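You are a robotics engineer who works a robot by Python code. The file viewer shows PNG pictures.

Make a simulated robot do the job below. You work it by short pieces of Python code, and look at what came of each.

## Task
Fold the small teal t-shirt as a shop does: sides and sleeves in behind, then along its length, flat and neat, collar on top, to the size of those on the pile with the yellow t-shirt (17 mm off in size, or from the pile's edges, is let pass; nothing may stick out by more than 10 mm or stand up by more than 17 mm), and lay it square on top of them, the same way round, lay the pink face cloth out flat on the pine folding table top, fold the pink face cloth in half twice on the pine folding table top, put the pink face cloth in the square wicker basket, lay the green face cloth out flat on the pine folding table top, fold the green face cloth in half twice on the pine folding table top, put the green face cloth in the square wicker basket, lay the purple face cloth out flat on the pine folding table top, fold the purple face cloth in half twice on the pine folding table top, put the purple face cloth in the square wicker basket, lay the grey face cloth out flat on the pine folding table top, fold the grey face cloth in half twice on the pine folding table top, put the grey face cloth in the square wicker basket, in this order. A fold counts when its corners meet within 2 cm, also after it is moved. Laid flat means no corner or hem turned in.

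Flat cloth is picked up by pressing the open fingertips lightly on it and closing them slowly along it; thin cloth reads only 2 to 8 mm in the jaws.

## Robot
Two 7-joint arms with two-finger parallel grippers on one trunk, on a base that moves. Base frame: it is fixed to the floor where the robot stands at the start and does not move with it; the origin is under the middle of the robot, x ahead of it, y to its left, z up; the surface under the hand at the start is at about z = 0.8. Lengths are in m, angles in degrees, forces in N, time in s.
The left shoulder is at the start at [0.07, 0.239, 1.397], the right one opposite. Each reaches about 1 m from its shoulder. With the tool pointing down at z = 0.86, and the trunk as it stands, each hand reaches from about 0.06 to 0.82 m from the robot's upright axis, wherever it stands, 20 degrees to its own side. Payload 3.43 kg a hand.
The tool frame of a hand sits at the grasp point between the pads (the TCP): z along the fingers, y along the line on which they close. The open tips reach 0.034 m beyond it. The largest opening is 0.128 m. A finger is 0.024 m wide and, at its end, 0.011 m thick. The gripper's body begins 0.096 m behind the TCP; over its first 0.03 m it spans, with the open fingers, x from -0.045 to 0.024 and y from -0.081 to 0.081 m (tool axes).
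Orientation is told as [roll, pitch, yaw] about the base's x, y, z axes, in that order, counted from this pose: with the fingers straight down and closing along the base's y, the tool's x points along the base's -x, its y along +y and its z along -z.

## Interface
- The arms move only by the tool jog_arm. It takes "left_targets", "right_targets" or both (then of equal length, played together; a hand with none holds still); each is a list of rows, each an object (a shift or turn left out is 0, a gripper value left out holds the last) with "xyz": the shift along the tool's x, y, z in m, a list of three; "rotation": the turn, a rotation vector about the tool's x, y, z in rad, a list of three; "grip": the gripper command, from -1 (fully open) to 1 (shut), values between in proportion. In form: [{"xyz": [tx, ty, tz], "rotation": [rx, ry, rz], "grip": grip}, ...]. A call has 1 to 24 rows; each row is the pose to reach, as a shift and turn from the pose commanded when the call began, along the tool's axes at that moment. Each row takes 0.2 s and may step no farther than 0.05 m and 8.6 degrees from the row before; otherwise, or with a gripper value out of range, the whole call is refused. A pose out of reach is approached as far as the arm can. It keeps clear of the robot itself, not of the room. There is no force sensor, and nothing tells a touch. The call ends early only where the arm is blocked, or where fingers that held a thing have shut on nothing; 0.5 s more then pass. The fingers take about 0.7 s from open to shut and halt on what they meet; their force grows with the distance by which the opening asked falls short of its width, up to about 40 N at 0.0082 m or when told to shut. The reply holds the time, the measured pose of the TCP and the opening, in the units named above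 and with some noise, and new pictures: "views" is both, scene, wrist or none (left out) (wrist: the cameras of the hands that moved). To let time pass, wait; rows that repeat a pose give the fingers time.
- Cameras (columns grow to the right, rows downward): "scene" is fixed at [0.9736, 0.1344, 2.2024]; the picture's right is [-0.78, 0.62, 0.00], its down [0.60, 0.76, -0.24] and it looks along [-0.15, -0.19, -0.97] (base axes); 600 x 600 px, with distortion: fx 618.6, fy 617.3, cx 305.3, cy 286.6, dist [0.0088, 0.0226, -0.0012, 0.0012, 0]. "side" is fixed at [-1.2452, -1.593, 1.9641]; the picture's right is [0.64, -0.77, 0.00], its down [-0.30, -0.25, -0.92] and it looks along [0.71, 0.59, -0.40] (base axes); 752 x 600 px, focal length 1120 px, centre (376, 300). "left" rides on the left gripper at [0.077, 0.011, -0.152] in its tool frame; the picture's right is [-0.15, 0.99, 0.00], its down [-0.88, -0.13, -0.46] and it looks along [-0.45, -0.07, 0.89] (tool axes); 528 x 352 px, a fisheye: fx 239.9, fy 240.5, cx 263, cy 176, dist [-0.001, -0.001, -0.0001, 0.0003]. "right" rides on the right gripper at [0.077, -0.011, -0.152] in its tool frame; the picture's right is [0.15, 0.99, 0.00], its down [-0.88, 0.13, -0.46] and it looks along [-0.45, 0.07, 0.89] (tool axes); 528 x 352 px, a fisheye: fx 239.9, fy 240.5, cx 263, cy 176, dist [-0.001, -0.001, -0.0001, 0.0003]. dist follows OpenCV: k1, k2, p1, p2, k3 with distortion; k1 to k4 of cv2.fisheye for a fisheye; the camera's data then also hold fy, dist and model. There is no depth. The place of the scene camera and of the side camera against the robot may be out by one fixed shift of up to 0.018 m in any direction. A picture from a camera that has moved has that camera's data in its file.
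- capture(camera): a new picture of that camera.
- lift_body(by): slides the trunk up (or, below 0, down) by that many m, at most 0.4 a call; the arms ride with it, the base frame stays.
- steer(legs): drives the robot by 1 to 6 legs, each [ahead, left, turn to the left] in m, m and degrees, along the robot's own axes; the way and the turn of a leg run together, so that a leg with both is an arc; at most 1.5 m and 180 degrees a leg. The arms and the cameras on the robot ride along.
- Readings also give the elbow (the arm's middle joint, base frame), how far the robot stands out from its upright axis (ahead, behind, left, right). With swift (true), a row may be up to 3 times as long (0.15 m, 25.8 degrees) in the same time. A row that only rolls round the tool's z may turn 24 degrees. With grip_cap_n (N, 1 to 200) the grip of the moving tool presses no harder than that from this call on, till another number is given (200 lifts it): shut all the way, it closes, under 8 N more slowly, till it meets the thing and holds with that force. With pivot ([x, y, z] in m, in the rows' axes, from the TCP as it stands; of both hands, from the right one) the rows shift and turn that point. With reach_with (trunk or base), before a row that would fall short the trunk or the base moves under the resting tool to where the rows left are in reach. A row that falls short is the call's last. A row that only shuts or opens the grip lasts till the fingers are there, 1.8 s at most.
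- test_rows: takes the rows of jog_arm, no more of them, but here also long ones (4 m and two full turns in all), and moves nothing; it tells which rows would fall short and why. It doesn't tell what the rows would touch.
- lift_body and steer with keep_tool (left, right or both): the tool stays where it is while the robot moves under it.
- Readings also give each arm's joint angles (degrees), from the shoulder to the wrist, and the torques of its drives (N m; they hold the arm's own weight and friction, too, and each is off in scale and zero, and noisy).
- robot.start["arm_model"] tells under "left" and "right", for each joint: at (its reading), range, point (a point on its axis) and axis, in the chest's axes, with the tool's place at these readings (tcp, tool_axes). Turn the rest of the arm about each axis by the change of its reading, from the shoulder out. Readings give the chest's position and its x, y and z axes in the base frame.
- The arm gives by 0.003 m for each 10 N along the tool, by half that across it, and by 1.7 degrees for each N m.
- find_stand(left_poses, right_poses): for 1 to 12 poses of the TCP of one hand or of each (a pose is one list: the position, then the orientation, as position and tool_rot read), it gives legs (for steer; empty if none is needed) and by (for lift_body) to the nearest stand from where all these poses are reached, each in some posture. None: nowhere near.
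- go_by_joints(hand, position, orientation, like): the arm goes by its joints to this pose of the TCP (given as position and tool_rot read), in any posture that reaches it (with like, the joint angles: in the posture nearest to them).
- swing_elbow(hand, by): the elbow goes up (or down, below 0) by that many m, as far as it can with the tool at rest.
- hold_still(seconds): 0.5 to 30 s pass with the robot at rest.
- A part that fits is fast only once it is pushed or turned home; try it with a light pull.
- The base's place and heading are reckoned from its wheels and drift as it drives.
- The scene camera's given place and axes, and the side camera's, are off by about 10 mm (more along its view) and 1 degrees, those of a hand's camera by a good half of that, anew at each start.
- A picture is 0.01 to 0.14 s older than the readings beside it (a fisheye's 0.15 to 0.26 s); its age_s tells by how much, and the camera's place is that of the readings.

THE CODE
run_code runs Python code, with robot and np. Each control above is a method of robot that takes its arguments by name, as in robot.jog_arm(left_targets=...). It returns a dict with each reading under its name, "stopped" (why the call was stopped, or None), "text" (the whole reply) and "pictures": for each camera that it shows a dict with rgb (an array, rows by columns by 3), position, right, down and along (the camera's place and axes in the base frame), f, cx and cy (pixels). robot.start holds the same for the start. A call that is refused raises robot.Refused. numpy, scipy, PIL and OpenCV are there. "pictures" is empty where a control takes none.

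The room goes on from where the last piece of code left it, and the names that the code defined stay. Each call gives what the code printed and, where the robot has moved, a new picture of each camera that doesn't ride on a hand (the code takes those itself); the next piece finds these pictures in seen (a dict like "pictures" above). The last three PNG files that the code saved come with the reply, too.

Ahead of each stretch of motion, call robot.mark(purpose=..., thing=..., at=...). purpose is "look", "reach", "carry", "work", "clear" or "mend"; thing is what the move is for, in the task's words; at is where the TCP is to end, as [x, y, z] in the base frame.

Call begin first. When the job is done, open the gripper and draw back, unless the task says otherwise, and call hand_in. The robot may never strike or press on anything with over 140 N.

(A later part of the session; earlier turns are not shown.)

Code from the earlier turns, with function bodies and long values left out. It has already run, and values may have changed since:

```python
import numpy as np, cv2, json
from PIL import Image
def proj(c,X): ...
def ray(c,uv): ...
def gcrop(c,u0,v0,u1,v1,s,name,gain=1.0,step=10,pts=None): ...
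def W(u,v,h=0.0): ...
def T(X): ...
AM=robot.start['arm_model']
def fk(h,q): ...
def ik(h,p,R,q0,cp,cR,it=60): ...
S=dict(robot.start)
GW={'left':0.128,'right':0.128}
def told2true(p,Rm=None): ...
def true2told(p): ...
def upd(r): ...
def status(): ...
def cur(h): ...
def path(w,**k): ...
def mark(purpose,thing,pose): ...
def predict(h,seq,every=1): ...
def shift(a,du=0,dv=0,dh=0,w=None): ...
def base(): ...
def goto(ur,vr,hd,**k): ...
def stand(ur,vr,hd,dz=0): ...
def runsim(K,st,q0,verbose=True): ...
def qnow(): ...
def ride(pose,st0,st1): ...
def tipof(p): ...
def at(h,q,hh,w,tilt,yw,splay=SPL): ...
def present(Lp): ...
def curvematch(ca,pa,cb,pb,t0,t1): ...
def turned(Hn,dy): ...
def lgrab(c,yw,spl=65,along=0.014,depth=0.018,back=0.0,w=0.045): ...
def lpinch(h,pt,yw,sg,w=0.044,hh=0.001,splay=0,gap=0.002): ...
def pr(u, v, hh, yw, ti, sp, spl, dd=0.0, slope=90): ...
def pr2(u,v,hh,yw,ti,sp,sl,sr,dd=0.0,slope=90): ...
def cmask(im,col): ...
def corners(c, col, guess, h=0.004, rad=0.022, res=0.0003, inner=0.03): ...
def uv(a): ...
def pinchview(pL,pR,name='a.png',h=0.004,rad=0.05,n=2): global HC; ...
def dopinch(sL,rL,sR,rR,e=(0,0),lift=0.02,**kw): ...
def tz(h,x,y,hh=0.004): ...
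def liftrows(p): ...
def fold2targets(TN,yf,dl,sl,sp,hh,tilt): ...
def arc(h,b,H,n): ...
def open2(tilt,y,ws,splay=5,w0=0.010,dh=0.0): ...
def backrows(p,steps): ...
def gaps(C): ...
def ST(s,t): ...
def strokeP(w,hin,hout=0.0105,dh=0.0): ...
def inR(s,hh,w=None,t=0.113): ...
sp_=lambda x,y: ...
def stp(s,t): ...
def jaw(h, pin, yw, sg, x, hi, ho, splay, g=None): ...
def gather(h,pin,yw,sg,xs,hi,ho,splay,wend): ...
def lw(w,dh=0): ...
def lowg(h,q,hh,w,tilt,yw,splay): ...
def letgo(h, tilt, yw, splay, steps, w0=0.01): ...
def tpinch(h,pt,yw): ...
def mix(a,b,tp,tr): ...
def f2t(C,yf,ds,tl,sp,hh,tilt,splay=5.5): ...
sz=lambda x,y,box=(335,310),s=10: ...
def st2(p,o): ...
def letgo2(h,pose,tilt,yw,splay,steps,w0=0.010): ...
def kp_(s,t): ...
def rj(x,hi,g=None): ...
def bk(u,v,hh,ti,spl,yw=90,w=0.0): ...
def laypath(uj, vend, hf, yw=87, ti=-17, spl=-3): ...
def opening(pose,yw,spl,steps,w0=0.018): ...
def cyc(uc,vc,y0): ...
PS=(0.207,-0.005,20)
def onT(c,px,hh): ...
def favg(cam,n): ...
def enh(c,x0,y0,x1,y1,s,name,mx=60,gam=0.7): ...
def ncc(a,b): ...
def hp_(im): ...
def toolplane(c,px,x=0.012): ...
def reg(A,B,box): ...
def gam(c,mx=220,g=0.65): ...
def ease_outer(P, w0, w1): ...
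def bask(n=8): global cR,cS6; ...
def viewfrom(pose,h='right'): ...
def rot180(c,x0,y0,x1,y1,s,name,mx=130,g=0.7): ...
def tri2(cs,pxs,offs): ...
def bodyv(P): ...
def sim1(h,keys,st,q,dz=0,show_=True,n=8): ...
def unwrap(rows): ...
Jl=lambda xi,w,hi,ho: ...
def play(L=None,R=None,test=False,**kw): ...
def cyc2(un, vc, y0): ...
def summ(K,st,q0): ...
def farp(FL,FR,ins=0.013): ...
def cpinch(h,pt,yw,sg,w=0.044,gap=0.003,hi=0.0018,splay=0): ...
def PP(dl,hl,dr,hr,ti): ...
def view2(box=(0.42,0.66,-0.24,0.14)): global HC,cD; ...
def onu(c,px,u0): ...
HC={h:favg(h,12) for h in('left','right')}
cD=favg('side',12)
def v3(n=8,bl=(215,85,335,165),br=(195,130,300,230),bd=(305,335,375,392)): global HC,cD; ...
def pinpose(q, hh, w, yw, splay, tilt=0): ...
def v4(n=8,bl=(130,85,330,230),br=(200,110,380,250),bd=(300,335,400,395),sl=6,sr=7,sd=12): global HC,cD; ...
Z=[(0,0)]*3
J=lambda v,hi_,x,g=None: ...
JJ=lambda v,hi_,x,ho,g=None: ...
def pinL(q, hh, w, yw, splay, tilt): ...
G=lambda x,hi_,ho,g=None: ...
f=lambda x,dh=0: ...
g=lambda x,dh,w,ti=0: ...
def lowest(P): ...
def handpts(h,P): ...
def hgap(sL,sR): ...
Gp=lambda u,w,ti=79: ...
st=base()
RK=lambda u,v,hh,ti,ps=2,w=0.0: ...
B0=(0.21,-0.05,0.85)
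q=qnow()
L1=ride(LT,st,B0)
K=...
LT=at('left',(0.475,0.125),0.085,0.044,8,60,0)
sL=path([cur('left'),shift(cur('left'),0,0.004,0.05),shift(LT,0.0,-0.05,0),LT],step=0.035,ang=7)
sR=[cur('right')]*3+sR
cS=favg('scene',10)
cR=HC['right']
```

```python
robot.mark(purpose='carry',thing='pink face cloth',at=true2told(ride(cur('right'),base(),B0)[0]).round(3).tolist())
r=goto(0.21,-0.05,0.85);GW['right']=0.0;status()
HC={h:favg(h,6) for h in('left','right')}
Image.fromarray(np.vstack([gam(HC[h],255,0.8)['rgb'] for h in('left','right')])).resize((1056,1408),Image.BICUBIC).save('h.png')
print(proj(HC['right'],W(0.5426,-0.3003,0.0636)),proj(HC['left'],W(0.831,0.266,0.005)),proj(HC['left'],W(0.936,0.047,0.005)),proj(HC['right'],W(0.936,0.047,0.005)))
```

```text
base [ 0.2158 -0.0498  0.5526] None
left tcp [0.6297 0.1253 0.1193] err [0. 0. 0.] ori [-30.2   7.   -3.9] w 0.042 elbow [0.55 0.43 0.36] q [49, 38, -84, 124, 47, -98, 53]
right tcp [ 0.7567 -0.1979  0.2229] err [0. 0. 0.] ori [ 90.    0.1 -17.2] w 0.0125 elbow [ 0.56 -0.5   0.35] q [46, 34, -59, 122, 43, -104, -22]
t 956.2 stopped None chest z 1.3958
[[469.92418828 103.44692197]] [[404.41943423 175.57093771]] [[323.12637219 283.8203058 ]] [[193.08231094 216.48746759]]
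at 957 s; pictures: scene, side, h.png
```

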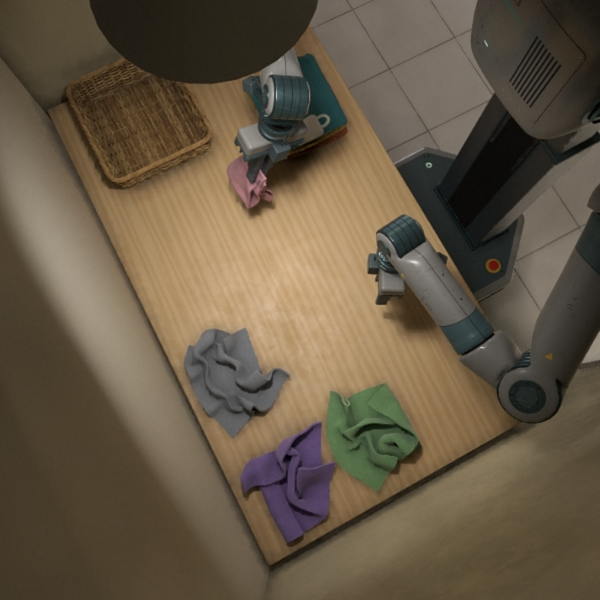

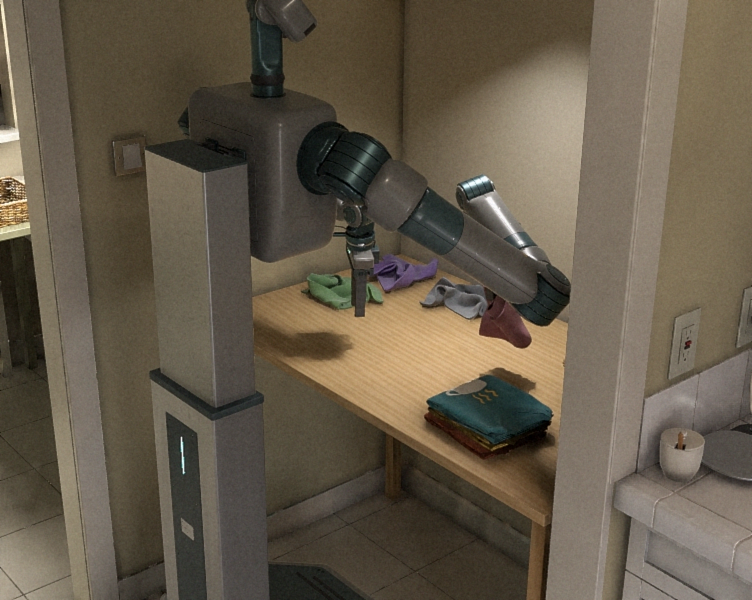

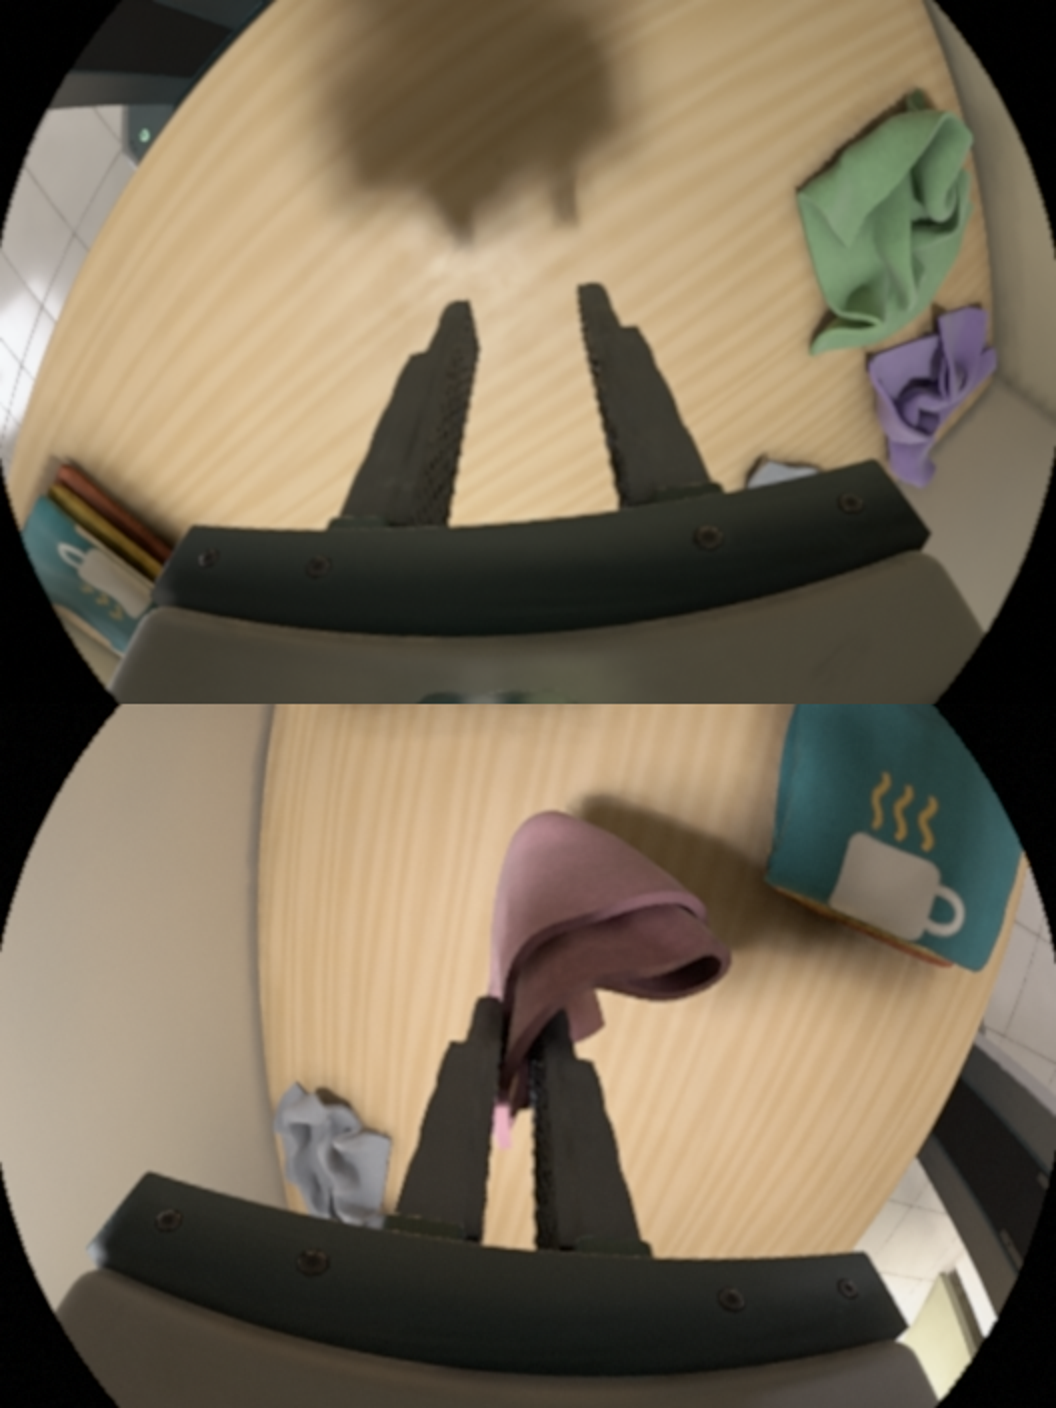

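```python
gcrop(gam(HC['right'],230,0.8),450,85,490,125,14,'e.png',1.0,5)
print(onT(HC['right'],(470.8,104.3),0.0636),onT(HC['right'],(195,216.5),0.005),onT(HC['left'],(405.5,176),0.008))
st=base();q=qnow()
for ps in(0,8):
  K=[('now',(None,cur('right'))),('rim',(None,RK(0.88,-0.30,0.225,30,ps))),('over',(None,RK(0.95,-0.47,0.215,45,ps))),('hov',(None,RK(0.955,-0.475,0.135,52,ps))),('land',(None,RK(0.95,-0.47,0.09,50,ps))),('mid',(None,RK(0.93,-0.455,0.065,42,ps))),('end',(None,RK(0.915,-0.445,0.045,33,ps)))]
  runsim(K,st,q)
```

```text
[ 0.54086279 -0.29979283  0.0636    ] [0.93116797 0.04505092 0.005     ] [0.83020876 0.26621175 0.008     ]
now    | r el [ 0.57 -0.5   0.35] q [45, 34, -59, 122, 43, -104, -22]  gap 0.216
rim    | r el [ 0.54 -0.56  0.39] q [47, 44, -55, 114, 39, -87, -34]  gap 0.332
over   | r el [ 0.47 -0.64  0.42] q [39, 58, -50, 101, 36, -54, -45]  gap 0.349
hov    | r el [ 0.44 -0.62  0.37] q [29, 54, -48, 94, 19, -40, -39]  gap 0.349
land   | r el [ 0.45 -0.6   0.35] q [28, 51, -49, 89, 18, -38, -39]  gap 0.349
mid    | r el [ 0.46 -0.6   0.36] q [31, 50, -53, 89, 26, -44, -43]  gap 0.349
end    | r el [ 0.48 -0.59  0.36] q [35, 49, -56, 87, 35, -50, -48]  gap 0.349
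now    | r el [ 0.57 -0.5   0.35] q [45, 34, -59, 122, 43, -104, -22]  gap 0.216
rim    | r el [ 0.54 -0.58  0.4 ] q [47, 46, -54, 114, 43, -82, -43]  gap 0.349
over   | r el [ 0.46 -0.64  0.43] q [39, 60, -49, 99, 44, -48, -58]  gap 0.349
hov    | r el [ 0.44 -0.63  0.38] q [29, 55, -47, 91, 31, -32, -54]  gap 0.349
land   | r el [ 0.44 -0.61  0.36] q [28, 53, -48, 87, 30, -30, -55]  gap 0.349
mid    | r el [ 0.45 -0.61  0.37] q [31, 52, -52, 87, 35, -38, -57]  gap 0.349
end    | r el [ 0.47 -0.6   0.37] q [35, 50, -56, 86, 43, -46, -61]  gap 0.349
at 957 s; pictures: e.png
```

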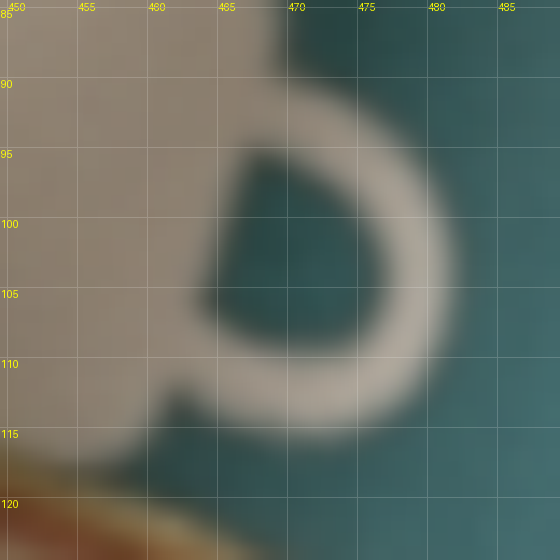

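```python
def simdrive(st0,st1,q,keep,n=8):
    q=dict(q);ev={'left':[],'right':[]};P0={h:cur(h) for h in q};res=0
    for t in np.linspace(0,1,n+1)[1:]:
        s=tuple(np.array(st0)*(1-t)+np.array(st1)*t);cp,cR_=stand(*s)
        for h in q:
            P=P0[h] if h in keep else ride(P0[h],st0,s);q[h],e,el=ik(h,P[0],P[1],q[h],cp,cR_);ev[h].append(T(el));res=max(res,e)
    for h in q: print(h,'elbow',np.array(ev[h])[[0,n//2,-1]].round(2).tolist(),'q',q[h].round().astype(int).tolist(),'res',round(res,4))
    return q
for keep in(('left','right'),('left',)):
    q2=simdrive(st,PS,q,keep);R0_=cur('right') if 'right' in keep else ride(cur('right'),st,PS)
    K=[('now',(cur('left'),R0_)),('rim',(cur('left'),RK(0.88,-0.30,0.225,30,0))),('over',(None,RK(0.95,-0.47,0.205,42,0))),('hov',(None,RK(0.955,-0.475,0.135,50,0))),('land',(None,RK(0.95,-0.47,0.09,50,0))),('mid',(None,RK(0.93,-0.455,0.065,42,0))),('end',(None,RK(0.915,-0.445,0.045,33,0)))]
    runsim(K,PS,q2)
```

```text
left elbow [[0.54, 0.43, 0.36], [0.52, 0.42, 0.35], [0.49, 0.41, 0.35]] q [53, 12, -88, 107, 48, -100, 43] res 0.0
right elbow [[0.57, -0.5, 0.35], [0.58, -0.51, 0.39], [0.59, -0.52, 0.44]] q [29, 66, -47, 135, 47, -91, -12] res 0.0
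now    | l el [0.49 0.41 0.35] q [53, 12, -88, 107, 48, -100, 43]  | r el [ 0.59 -0.52  0.44] q [29, 66, -47, 135, 47, -91, -12]  gap 0.218
rim    | l el [0.49 0.41 0.35] q [53, 12, -88, 107, 48, -100, 43]  | r el [ 0.56 -0.58  0.52] q [25, 79, -43, 124, 44, -68, -21]  gap 0.335
over   | r el [ 0.52 -0.6   0.6 ] q [14, 92, -49, 104, 32, -29, -16]  gap 0.349
hov    | r el [ 0.53 -0.59  0.54] q [9, 84, -52, 97, -5, -27, 14]  gap 0.349
land   | r el [ 0.53 -0.59  0.5 ] q [7, 79, -52, 93, -11, -27, 17]  gap 0.349
mid    | r el [ 0.54 -0.58  0.5 ] q [14, 79, -59, 94, 8, -27, 1]  gap 0.349
end    | r el [ 0.55 -0.57  0.5 ] q [23, 78, -66, 93, 30, -29, -18]  gap 0.349
left elbow [[0.54, 0.43, 0.36], [0.52, 0.42, 0.35], [0.49, 0.41, 0.35]] q [53, 12, -88, 107, 48, -100, 43] res 0.0
right elbow [[0.59, -0.48, 0.35], [0.65, -0.39, 0.35], [0.69, -0.31, 0.35]] q [45, 34, -59, 122, 43, -104, -22] res 0.0
now    | l el [0.49 0.41 0.35] q [53, 12, -88, 107, 48, -100, 43]  | r el [ 0.69 -0.31  0.35] q [45, 34, -59, 122, 43, -104, -22]  gap 0.042
rim    | l el [0.49 0.41 0.35] q [53, 12, -88, 107, 48, -100, 43]  | r el [ 0.56 -0.58  0.52] q [26, 80, -44, 124, 44, -68, -21]  gap 0.335
over   | r el [ 0.52 -0.6   0.6 ] q [16, 92, -51, 104, 32, -29, -16]  gap 0.349
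hov    | r el [ 0.53 -0.59  0.54] q [10, 85, -54, 97, -5, -27, 15]  gap 0.349
land   | r el [ 0.53 -0.59  0.5 ] q [8, 79, -53, 93, -11, -27, 18]  gap 0.349
mid    | r el [ 0.54 -0.58  0.5 ] q [16, 79, -60, 94, 8, -27, 2]  gap 0.349
end    | r el [ 0.55 -0.57  0.5 ] q [24, 78, -67, 93, 30, -29, -17]  gap 0.349
at 957 s; pictures: none, as the robot has not moved
```

```python
def swivel(h,P,st,q,dzs=(-0.02,)*12):
    cp,cR_=stand(*st);q,e,el=ik(h,P[0],P[1],q,cp,cR_);out=[(T(el),q.copy())]
    rg=np.array(AM[h]['range'])
    for dz in dzs:
        for _ in range(4):
            pp,RR,pts,axs=fk(h,q);J=np.concatenate([np.cross(axs,pp-pts).T,axs.T]);nv=np.linalg.svd(J)[2][-1]
            de=(cR_@(fk(h,q+np.degrees(nv)*1e-3)[2][3]-pts[3]))[2]/1e-3
            q=q+np.degrees(nv)*np.clip(dz/4/de,-0.15,0.15);q,e,el=ik(h,P[0],P[1],q,cp,cR_)
        out.append((T(el),q.copy()))
    return out
q=qnow()
for nm,P in(('now',cur('right')),('rim',RK(0.88,-0.30,0.225,35,0)),('over',RK(0.95,-0.47,0.205,45,0)),('land',RK(0.95,-0.47,0.09,50,0)),('end',RK(0.915,-0.445,0.045,33,0))):
    qq=sim1('right',[('a',cur('right')),('b',P)],st,q['right'],show_=False);print(nm)
    for el,qv in swivel('right',P,st,qq,(-0.03,)*6): print('  ',el.round(2),qv.round().astype(int).tolist())
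```

```text
now
   [ 0.57 -0.5   0.35] [45, 34, -59, 122, 43, -104, -22]
   [ 0.55 -0.48  0.32] [40, 31, -52, 122, 39, -108, -27]
   [ 0.54 -0.46  0.29] [35, 27, -45, 122, 34, -113, -33]
   [ 0.53 -0.44  0.28] [32, 24, -40, 122, 31, -115, -37]
   [ 0.53 -0.44  0.28] [32, 24, -40, 122, 31, -115, -37]
   [ 0.53 -0.44  0.28] [32, 24, -40, 122, 31, -115, -37]
   [ 0.53 -0.44  0.28] [32, 24, -40, 122, 31, -115, -37]
rim
   [ 0.53 -0.57  0.39] [45, 45, -55, 117, 33, -84, -32]
   [ 0.52 -0.56  0.36] [40, 42, -47, 117, 31, -87, -37]
   [ 0.51 -0.53  0.33] [35, 38, -39, 117, 28, -91, -43]
   [ 0.5  -0.51  0.3 ] [31, 33, -32, 117, 25, -94, -50]
   [ 0.49 -0.47  0.27] [27, 27, -24, 117, 21, -97, -58]
   [ 0.48 -0.42  0.24] [24, 19, -15, 117, 15, -101, -68]
   [ 0.48 -0.32  0.22] [22, 5, -2, 117, 4, -104, -86]
over
   [ 0.46 -0.64  0.42] [39, 58, -50, 100, 35, -53, -45]
   [ 0.46 -0.62  0.39] [32, 54, -40, 100, 34, -57, -51]
   [ 0.45 -0.6   0.36] [28, 50, -30, 100, 34, -60, -58]
   [ 0.45 -0.58  0.33] [24, 45, -22, 100, 32, -64, -64]
   [ 0.45 -0.55  0.3 ] [22, 39, -13, 100, 30, -68, -71]
   [ 0.45 -0.51  0.27] [20, 32, -5, 100, 28, -72, -80]
   [ 0.46 -0.45  0.24] [20, 22, 6, 100, 23, -78, -91]
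land
   [ 0.45 -0.61  0.36] [30, 52, -53, 89, 17, -37, -35]
   [ 0.44 -0.59  0.33] [24, 48, -41, 89, 20, -39, -46]
   [ 0.42 -0.57  0.3 ] [19, 44, -30, 89, 22, -42, -57]
   [ 0.41 -0.54  0.27] [15, 38, -20, 89, 23, -45, -67]
   [ 0.41 -0.5   0.25] [13, 31, -9, 89, 24, -48, -79]
   [ 0.41 -0.44  0.22] [12, 21, 3, 89, 23, -53, -94]
   [ 0.44 -0.34  0.2 ] [16, 6, 22, 89, 19, -60, -115]
end
   [ 0.48 -0.59  0.36] [35, 49, -57, 87, 35, -50, -48]
   [ 0.46 -0.58  0.33] [28, 46, -45, 87, 34, -54, -55]
   [ 0.45 -0.56  0.3 ] [23, 41, -33, 87, 32, -58, -62]
   [ 0.44 -0.53  0.27] [20, 35, -23, 87, 29, -62, -71]
   [ 0.43 -0.48  0.24] [17, 28, -11, 87, 25, -67, -80]
   [ 0.44 -0.42  0.22] [16, 18, 3, 87, 18, -72, -93]
   [ 0.45 -0.37  0.21] [17, 10, 13, 87, 13, -74, -103]
at 957 s; pictures: none, as the robot has not moved
```

```python
sR=path([cur('right'),RK(0.82,-0.21,0.20,26,0),RK(0.885,-0.25,0.215,36,0)],step=0.035,ang=6)
predict('right',sR);mark('carry','pink face cloth',RK(0.915,-0.445,0.045,33,0));r=play(None,sR);status()
el=T(told2true(S['right_elbow']));r=robot.swing_elbow(hand='right',by=float(0.245-el[2]));upd(r);print(r['text'][:200]);status()
sR=path([cur('right'),RK(0.93,-0.36,0.215,42,0),RK(0.95,-0.47,0.20,47,0),RK(0.952,-0.478,0.14,50,0)],step=0.035,ang=6);predict('right',sR)
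```

```text
right elbow v range -0.53 -0.5 h min 0.35 end [ 0.55 -0.53  0.37] q [47, 39, -59, 114, 29, -86, -29] res 0.0
left tcp [0.6302 0.1251 0.1189] err [ 0.5 -0.2 -0.4] ori [-30.2   7.   -3.8] w 0.042 elbow [0.55 0.43 0.36] q [49, 38, -84, 124, 47, -98, 53]
right tcp [ 0.8652 -0.2492  0.2422] err [ 0.2  0.8 -0.3] ori [ 90.    0.1 -35.8] w 0.0125 elbow [ 0.55 -0.53  0.37] q [47, 39, -58, 116, 29, -87, -29]
t 959.4 stopped None chest z 1.3958
time_s: 961.5
left_position: [0.6402, 0.0101, 0.9167]
left_tool_rot: [8.0, 0.2, -40.0]
left_width: 0.042
left_joint angles: [48.6, 37.5, -83.7, 124.4, 47.4, -98.5, 53.4]
left_joint torques: [26.85, 2.
left tcp [0.6302 0.1255 0.1187] err [ 0.5  0.2 -0.6] ori [-30.2   7.   -3.8] w 0.042 elbow [0.55 0.43 0.36] q [49, 38, -84, 124, 47, -98, 53]
right tcp [ 0.865  -0.2488  0.2423] err [-0.   1.2 -0.2] ori [ 90.1   0.1 -35.9] w 0.0125 elbow [ 0.5  -0.42  0.25] q [27, 20, -25, 116, 13, -98, -59]
t 961.5 stopped None chest z 1.3954
right elbow v range -0.53 -0.43 h min 0.25 end [ 0.41 -0.52  0.26] q [16, 34, -10, 94, 26, -54, -77] res 0.0
at 962 s; pictures: scene, side
```

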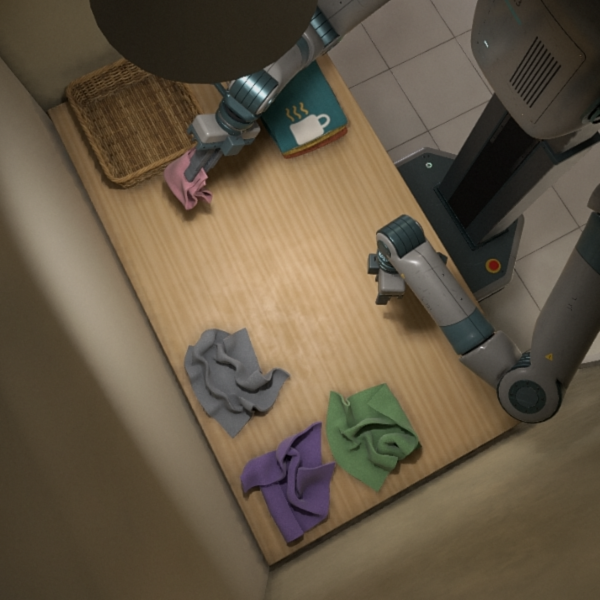

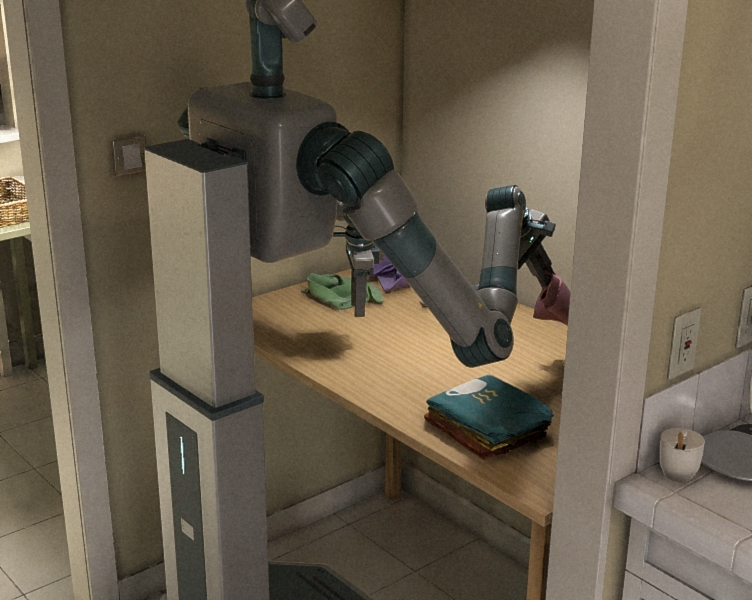

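```python
sR=path([cur('right'),RK(0.93,-0.36,0.218,42,0),RK(0.95,-0.485,0.21,47,0),RK(0.952,-0.478,0.132,52,0)],step=0.035,ang=6);predict('right',sR)
r=play(None,sR);status()
def vb(n=8,br=(150,0,400,240),sr=5):
    global cR,cS
    cR=favg('right',n);cS=favg('scene',10)
    gcrop(gam(cR,200,0.6),*br,sr,'f.png',1.0,10)
    gcrop(gam(cS,170,0.75),85,85,205,195,10,'s.png',1.0,10)
vb()
```

```text
right elbow v range -0.53 -0.43 h min 0.25 end [ 0.41 -0.52  0.26] q [14, 33, -9, 93, 25, -51, -77] res 0.0
left tcp [0.6303 0.1247 0.119 ] err [ 0.6 -0.6 -0.3] ori [-30.2   7.   -3.8] w 0.042 elbow [0.55 0.43 0.36] q [49, 38, -84, 124, 47, -98, 53]
right tcp [ 0.9257 -0.4779  0.1531] err [0.5 0.1 0.2] ori [ 89.9   0.  -52.1] w 0.0125 elbow [ 0.4  -0.52  0.26] q [14, 33, -9, 94, 25, -51, -77]
t 965.4 stopped None chest z 1.3962
at 966 s; pictures: scene, side, f.png, s.png
```

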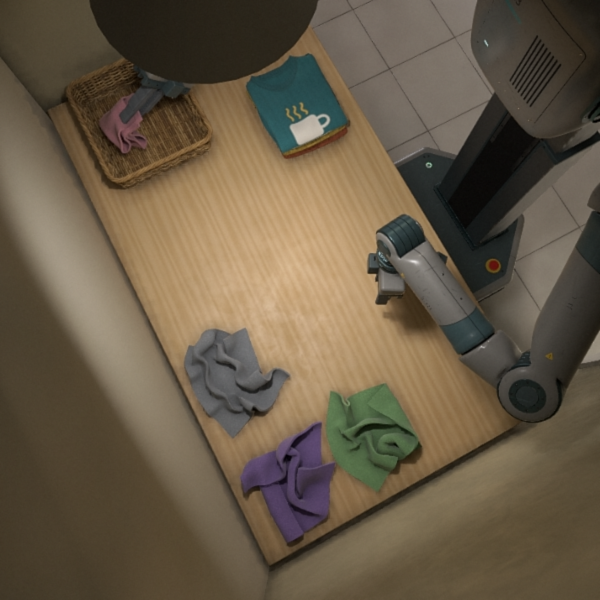

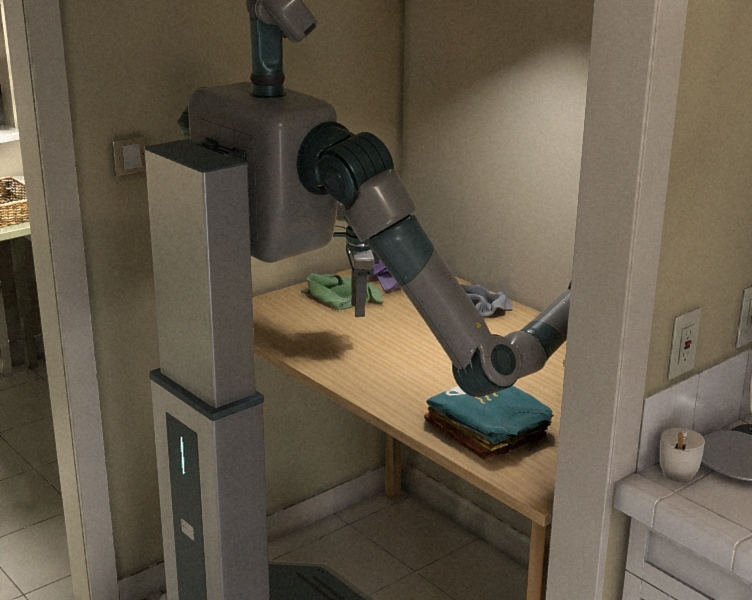

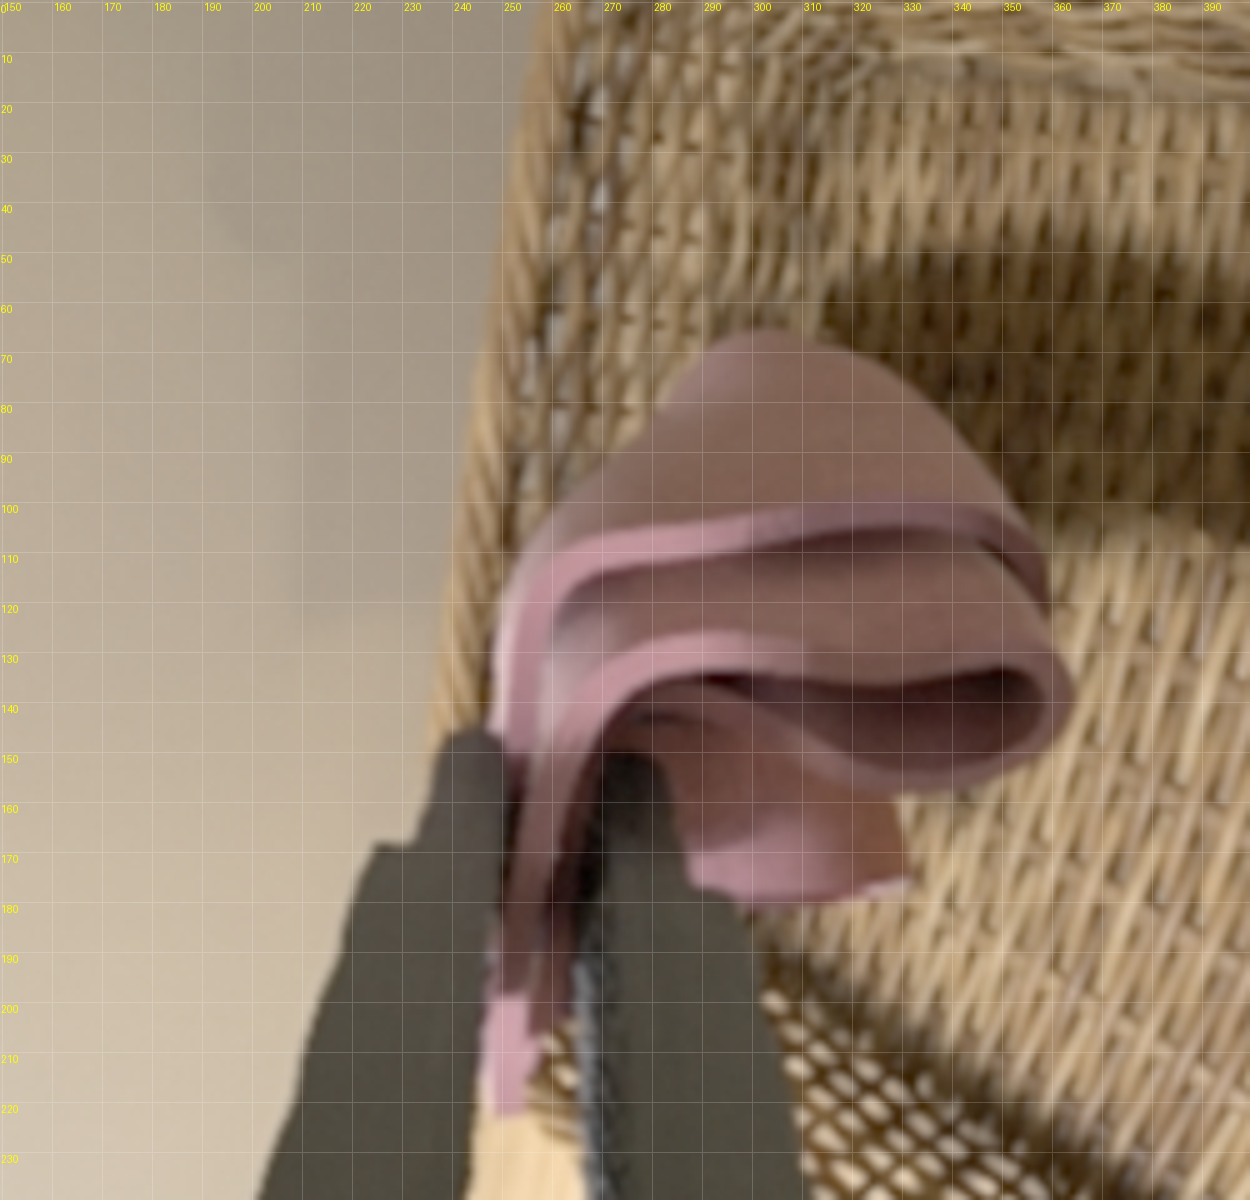

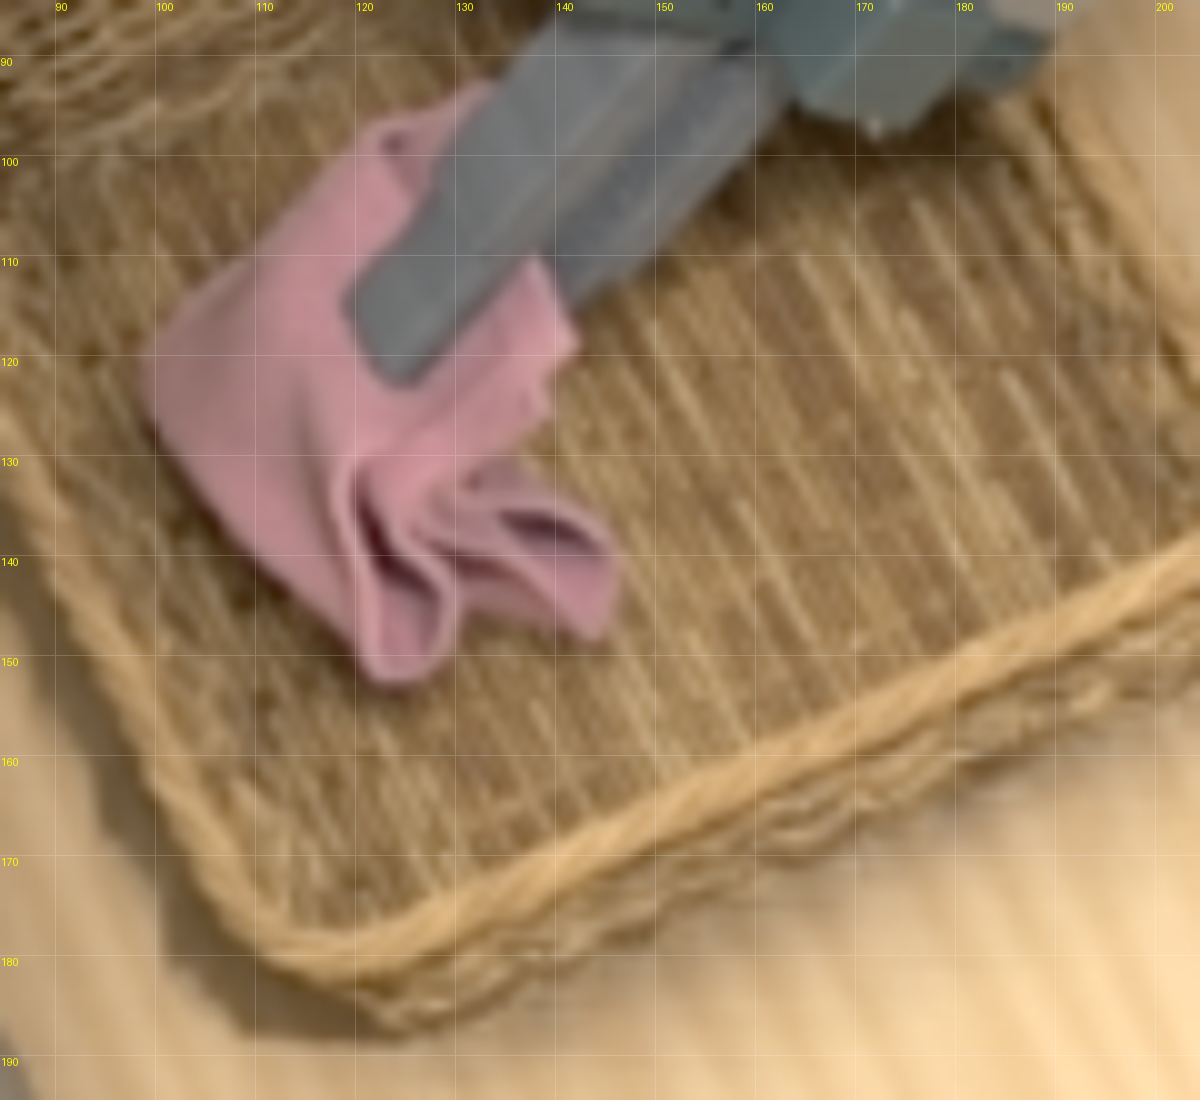

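```python
O=[(0,0),(0.006,0.007)]
print('far right',tri2([cR,cS],[(303,70),(101,119)],O))
print('bottom far left',tri2([cR,cS],[(331,175),(144,148)],O))
print('bottom flap mid',tri2([cR,cS],[(300,179),(141,134)],O))
print('ridge',tri2([cR,cS],[(258,111),(120,98)],O))
print('tip',tipof(cur('right')),proj(cS,W(*(tipof(cur('right'))+[0.006,0.007,0]))))
for hh in(0.04,0.05,0.06): print(hh,'top far left',onT(cS,(124,152),hh)-[0.006,0.007,0])
for d in(0.15,0.17,0.19):
    print(d,'outer',T(cR['position']+ray(cR,(358,118))[0]*d).round(3),'inner',T(cR['position']+ray(cR,(363,138))[0]*d).round(3))
```

```text
far right (array([ 1.0018, -0.5575,  0.0513]), [0.0043, 0.0043])
bottom far left (array([ 0.9436, -0.4542,  0.0347]), [0.0021, 0.0021])
bottom flap mid (array([ 0.9373, -0.461 ,  0.0904]), [0.0016, 0.0016])
ridge (array([ 0.9395, -0.5247,  0.1507]), [0.0015, 0.0015])
tip [ 0.952 -0.478  0.132] [[126.5122726  121.83078719]]
0.04 top far left [ 0.99161624 -0.46523883  0.04      ]
0.05 top far left [ 0.99115114 -0.45965999  0.05      ]
0.06 top far left [ 0.99068605 -0.45408114  0.06      ]
0.15 outer [ 0.888 -0.534  0.114] inner [ 0.882 -0.524  0.113]
0.17 outer [ 0.897 -0.532  0.096] inner [ 0.89  -0.52   0.095]
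0.19 outer [ 0.907 -0.529  0.079] inner [ 0.898 -0.515  0.077]
at 966 s; pictures: none, as the robot has not moved
```

```python
sR=path([cur('right'),RK(0.966,-0.52,0.122,53,0),RK(0.968,-0.532,0.100,53,0),RK(0.952,-0.512,0.084,51,0),RK(0.932,-0.482,0.070,47,0)],step=0.014,ang=4);predict('right',sR);print(len(sR))
r=play(None,sR);status();vb()
```

```text
right elbow v range -0.53 -0.51 h min 0.25 end [ 0.4  -0.51  0.25] q [13, 33, -11, 88, 26, -49, -79] res 0.0001
11
left tcp [0.6303 0.1247 0.1191] err [ 0.6 -0.6 -0.2] ori [-30.2   7.   -3.8] w 0.042 elbow [0.55 0.43 0.36] q [49, 38, -84, 124, 47, -98, 53]
right tcp [ 0.9078 -0.482   0.0945] err [0.6 0.  1.3] ori [ 89.9   0.2 -47. ] w 0.0125 elbow [ 0.4  -0.52  0.25] q [12, 33, -11, 89, 26, -49, -78]
t 969.0 stopped None chest z 1.3959
at 969 s; pictures: scene, side, f.png, s.png
```

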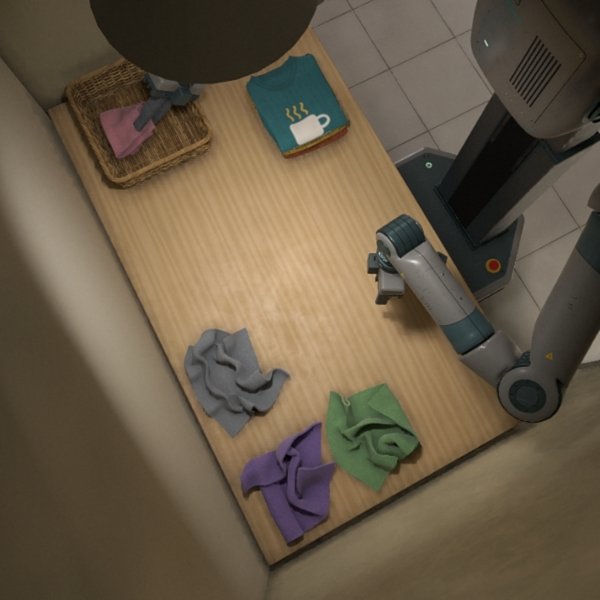

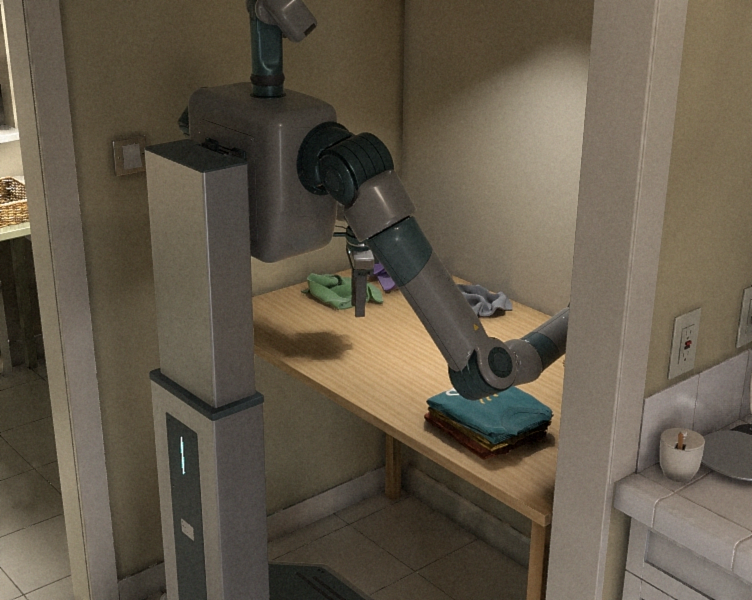

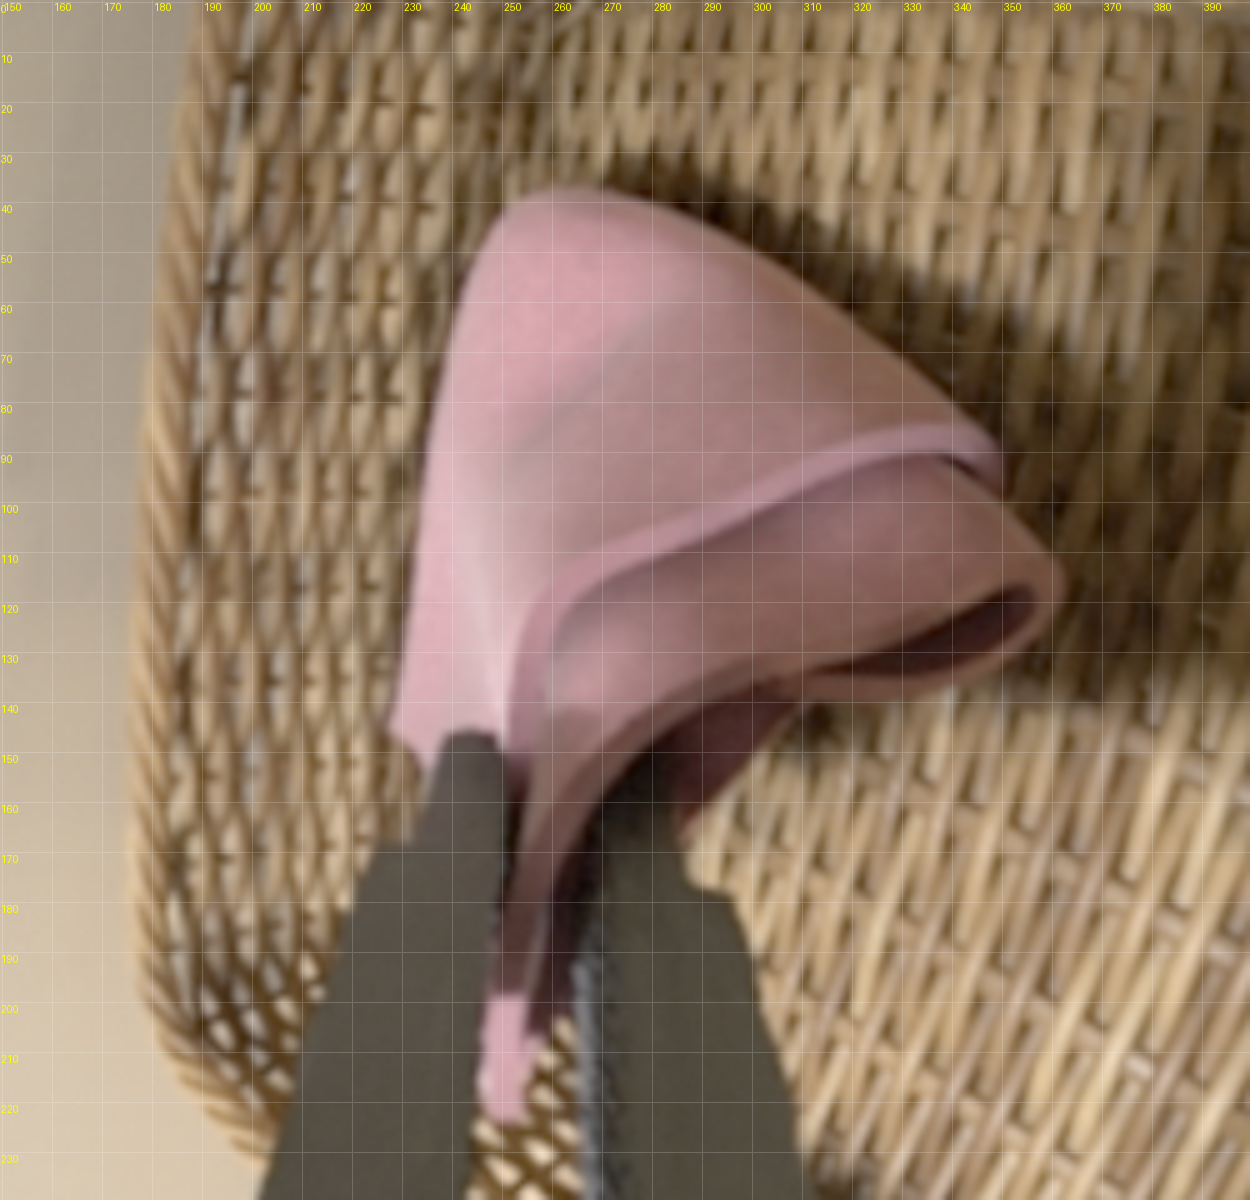

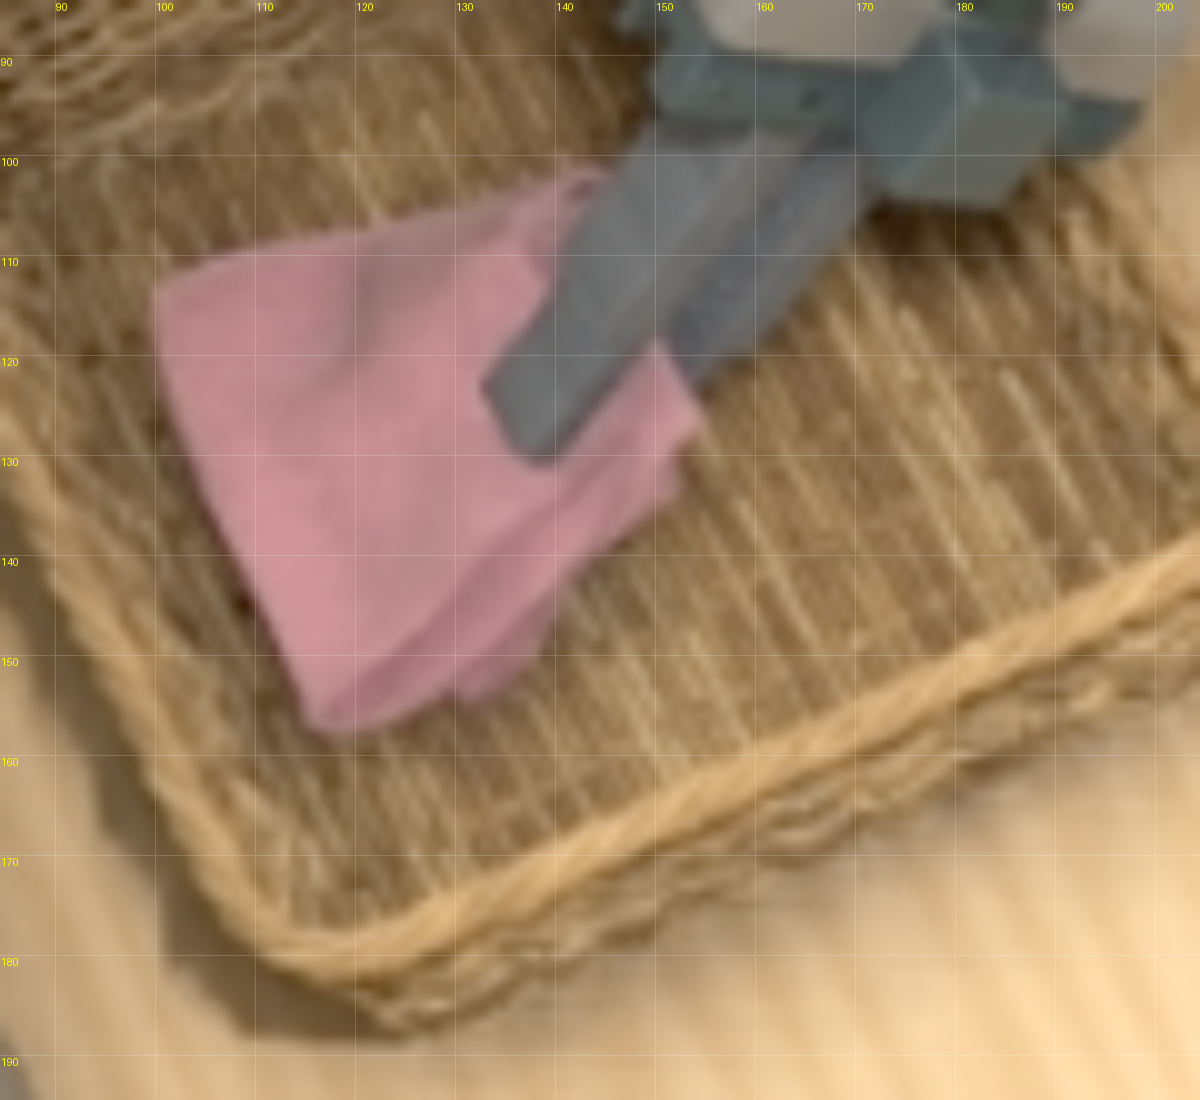

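```python
def rimgap(P):
    pts=T_all=np.array([T(x) for x in handpts('right',P)])
    extra=np.array([T(P[0]+P[1]@np.array([x,y,-0.096])) for x in(-0.045,0.024) for y in np.linspace(-0.081,0.081,40)]+[T(P[0]+P[1]@np.array([x,y,z])) for x in(-0.045,0.024) for y in(-0.081,0.081) for z in np.linspace(-0.096,-0.126,6)])
    pts=np.vstack([pts,extra]);d1=np.hypot(pts[:,0]-0.778,pts[:,2]-0.082)-0.008;d2=np.hypot(pts[:,1]+0.380,pts[:,2]-0.082)-0.008
    return round(float(d1.min()),3),round(float(d2[pts[:,0]>0.77].min()),3)
sR=path([cur('right'),RK(0.917,-0.465,0.058,43,0),RK(0.906,-0.450,0.045,37,0),RK(0.901,-0.442,0.034,32,0)],step=0.010,ang=3);print([rimgap(p) for p in sR])
```

```text
[(0.009, 0.049), (0.009, 0.043), (0.01, 0.037), (0.012, 0.032), (0.014, 0.029), (0.016, 0.025), (0.016, 0.022), (0.016, 0.021)]
at 969 s; pictures: none, as the robot has not moved
```

```python
sR=path([cur('right'),RK(0.917,-0.465,0.059,41,0),RK(0.906,-0.450,0.045,35,0),RK(0.901,-0.442,0.033,31,0)],step=0.010,ang=3);print([rimgap(p) for p in sR])
r=play(None,sR);status();vb()
```

```text
[(0.01, 0.049), (0.013, 0.043), (0.015, 0.037), (0.017, 0.033), (0.018, 0.03), (0.017, 0.025), (0.017, 0.022)]
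left tcp [0.6302 0.1249 0.119 ] err [ 0.5 -0.4 -0.3] ori [-30.2   7.   -3.8] w 0.042 elbow [0.55 0.43 0.36] q [49, 38, -84, 124, 47, -98, 53]
right tcp [ 0.8844 -0.4416  0.0628] err [0.9 0.4 0.7] ori [ 90.   0. -31.] w 0.0125 elbow [ 0.43 -0.5   0.25] q [17, 31, -15, 88, 26, -67, -76]
t 971.8 stopped None chest z 1.396
at 972 s; pictures: scene, side, f.png, s.png
```

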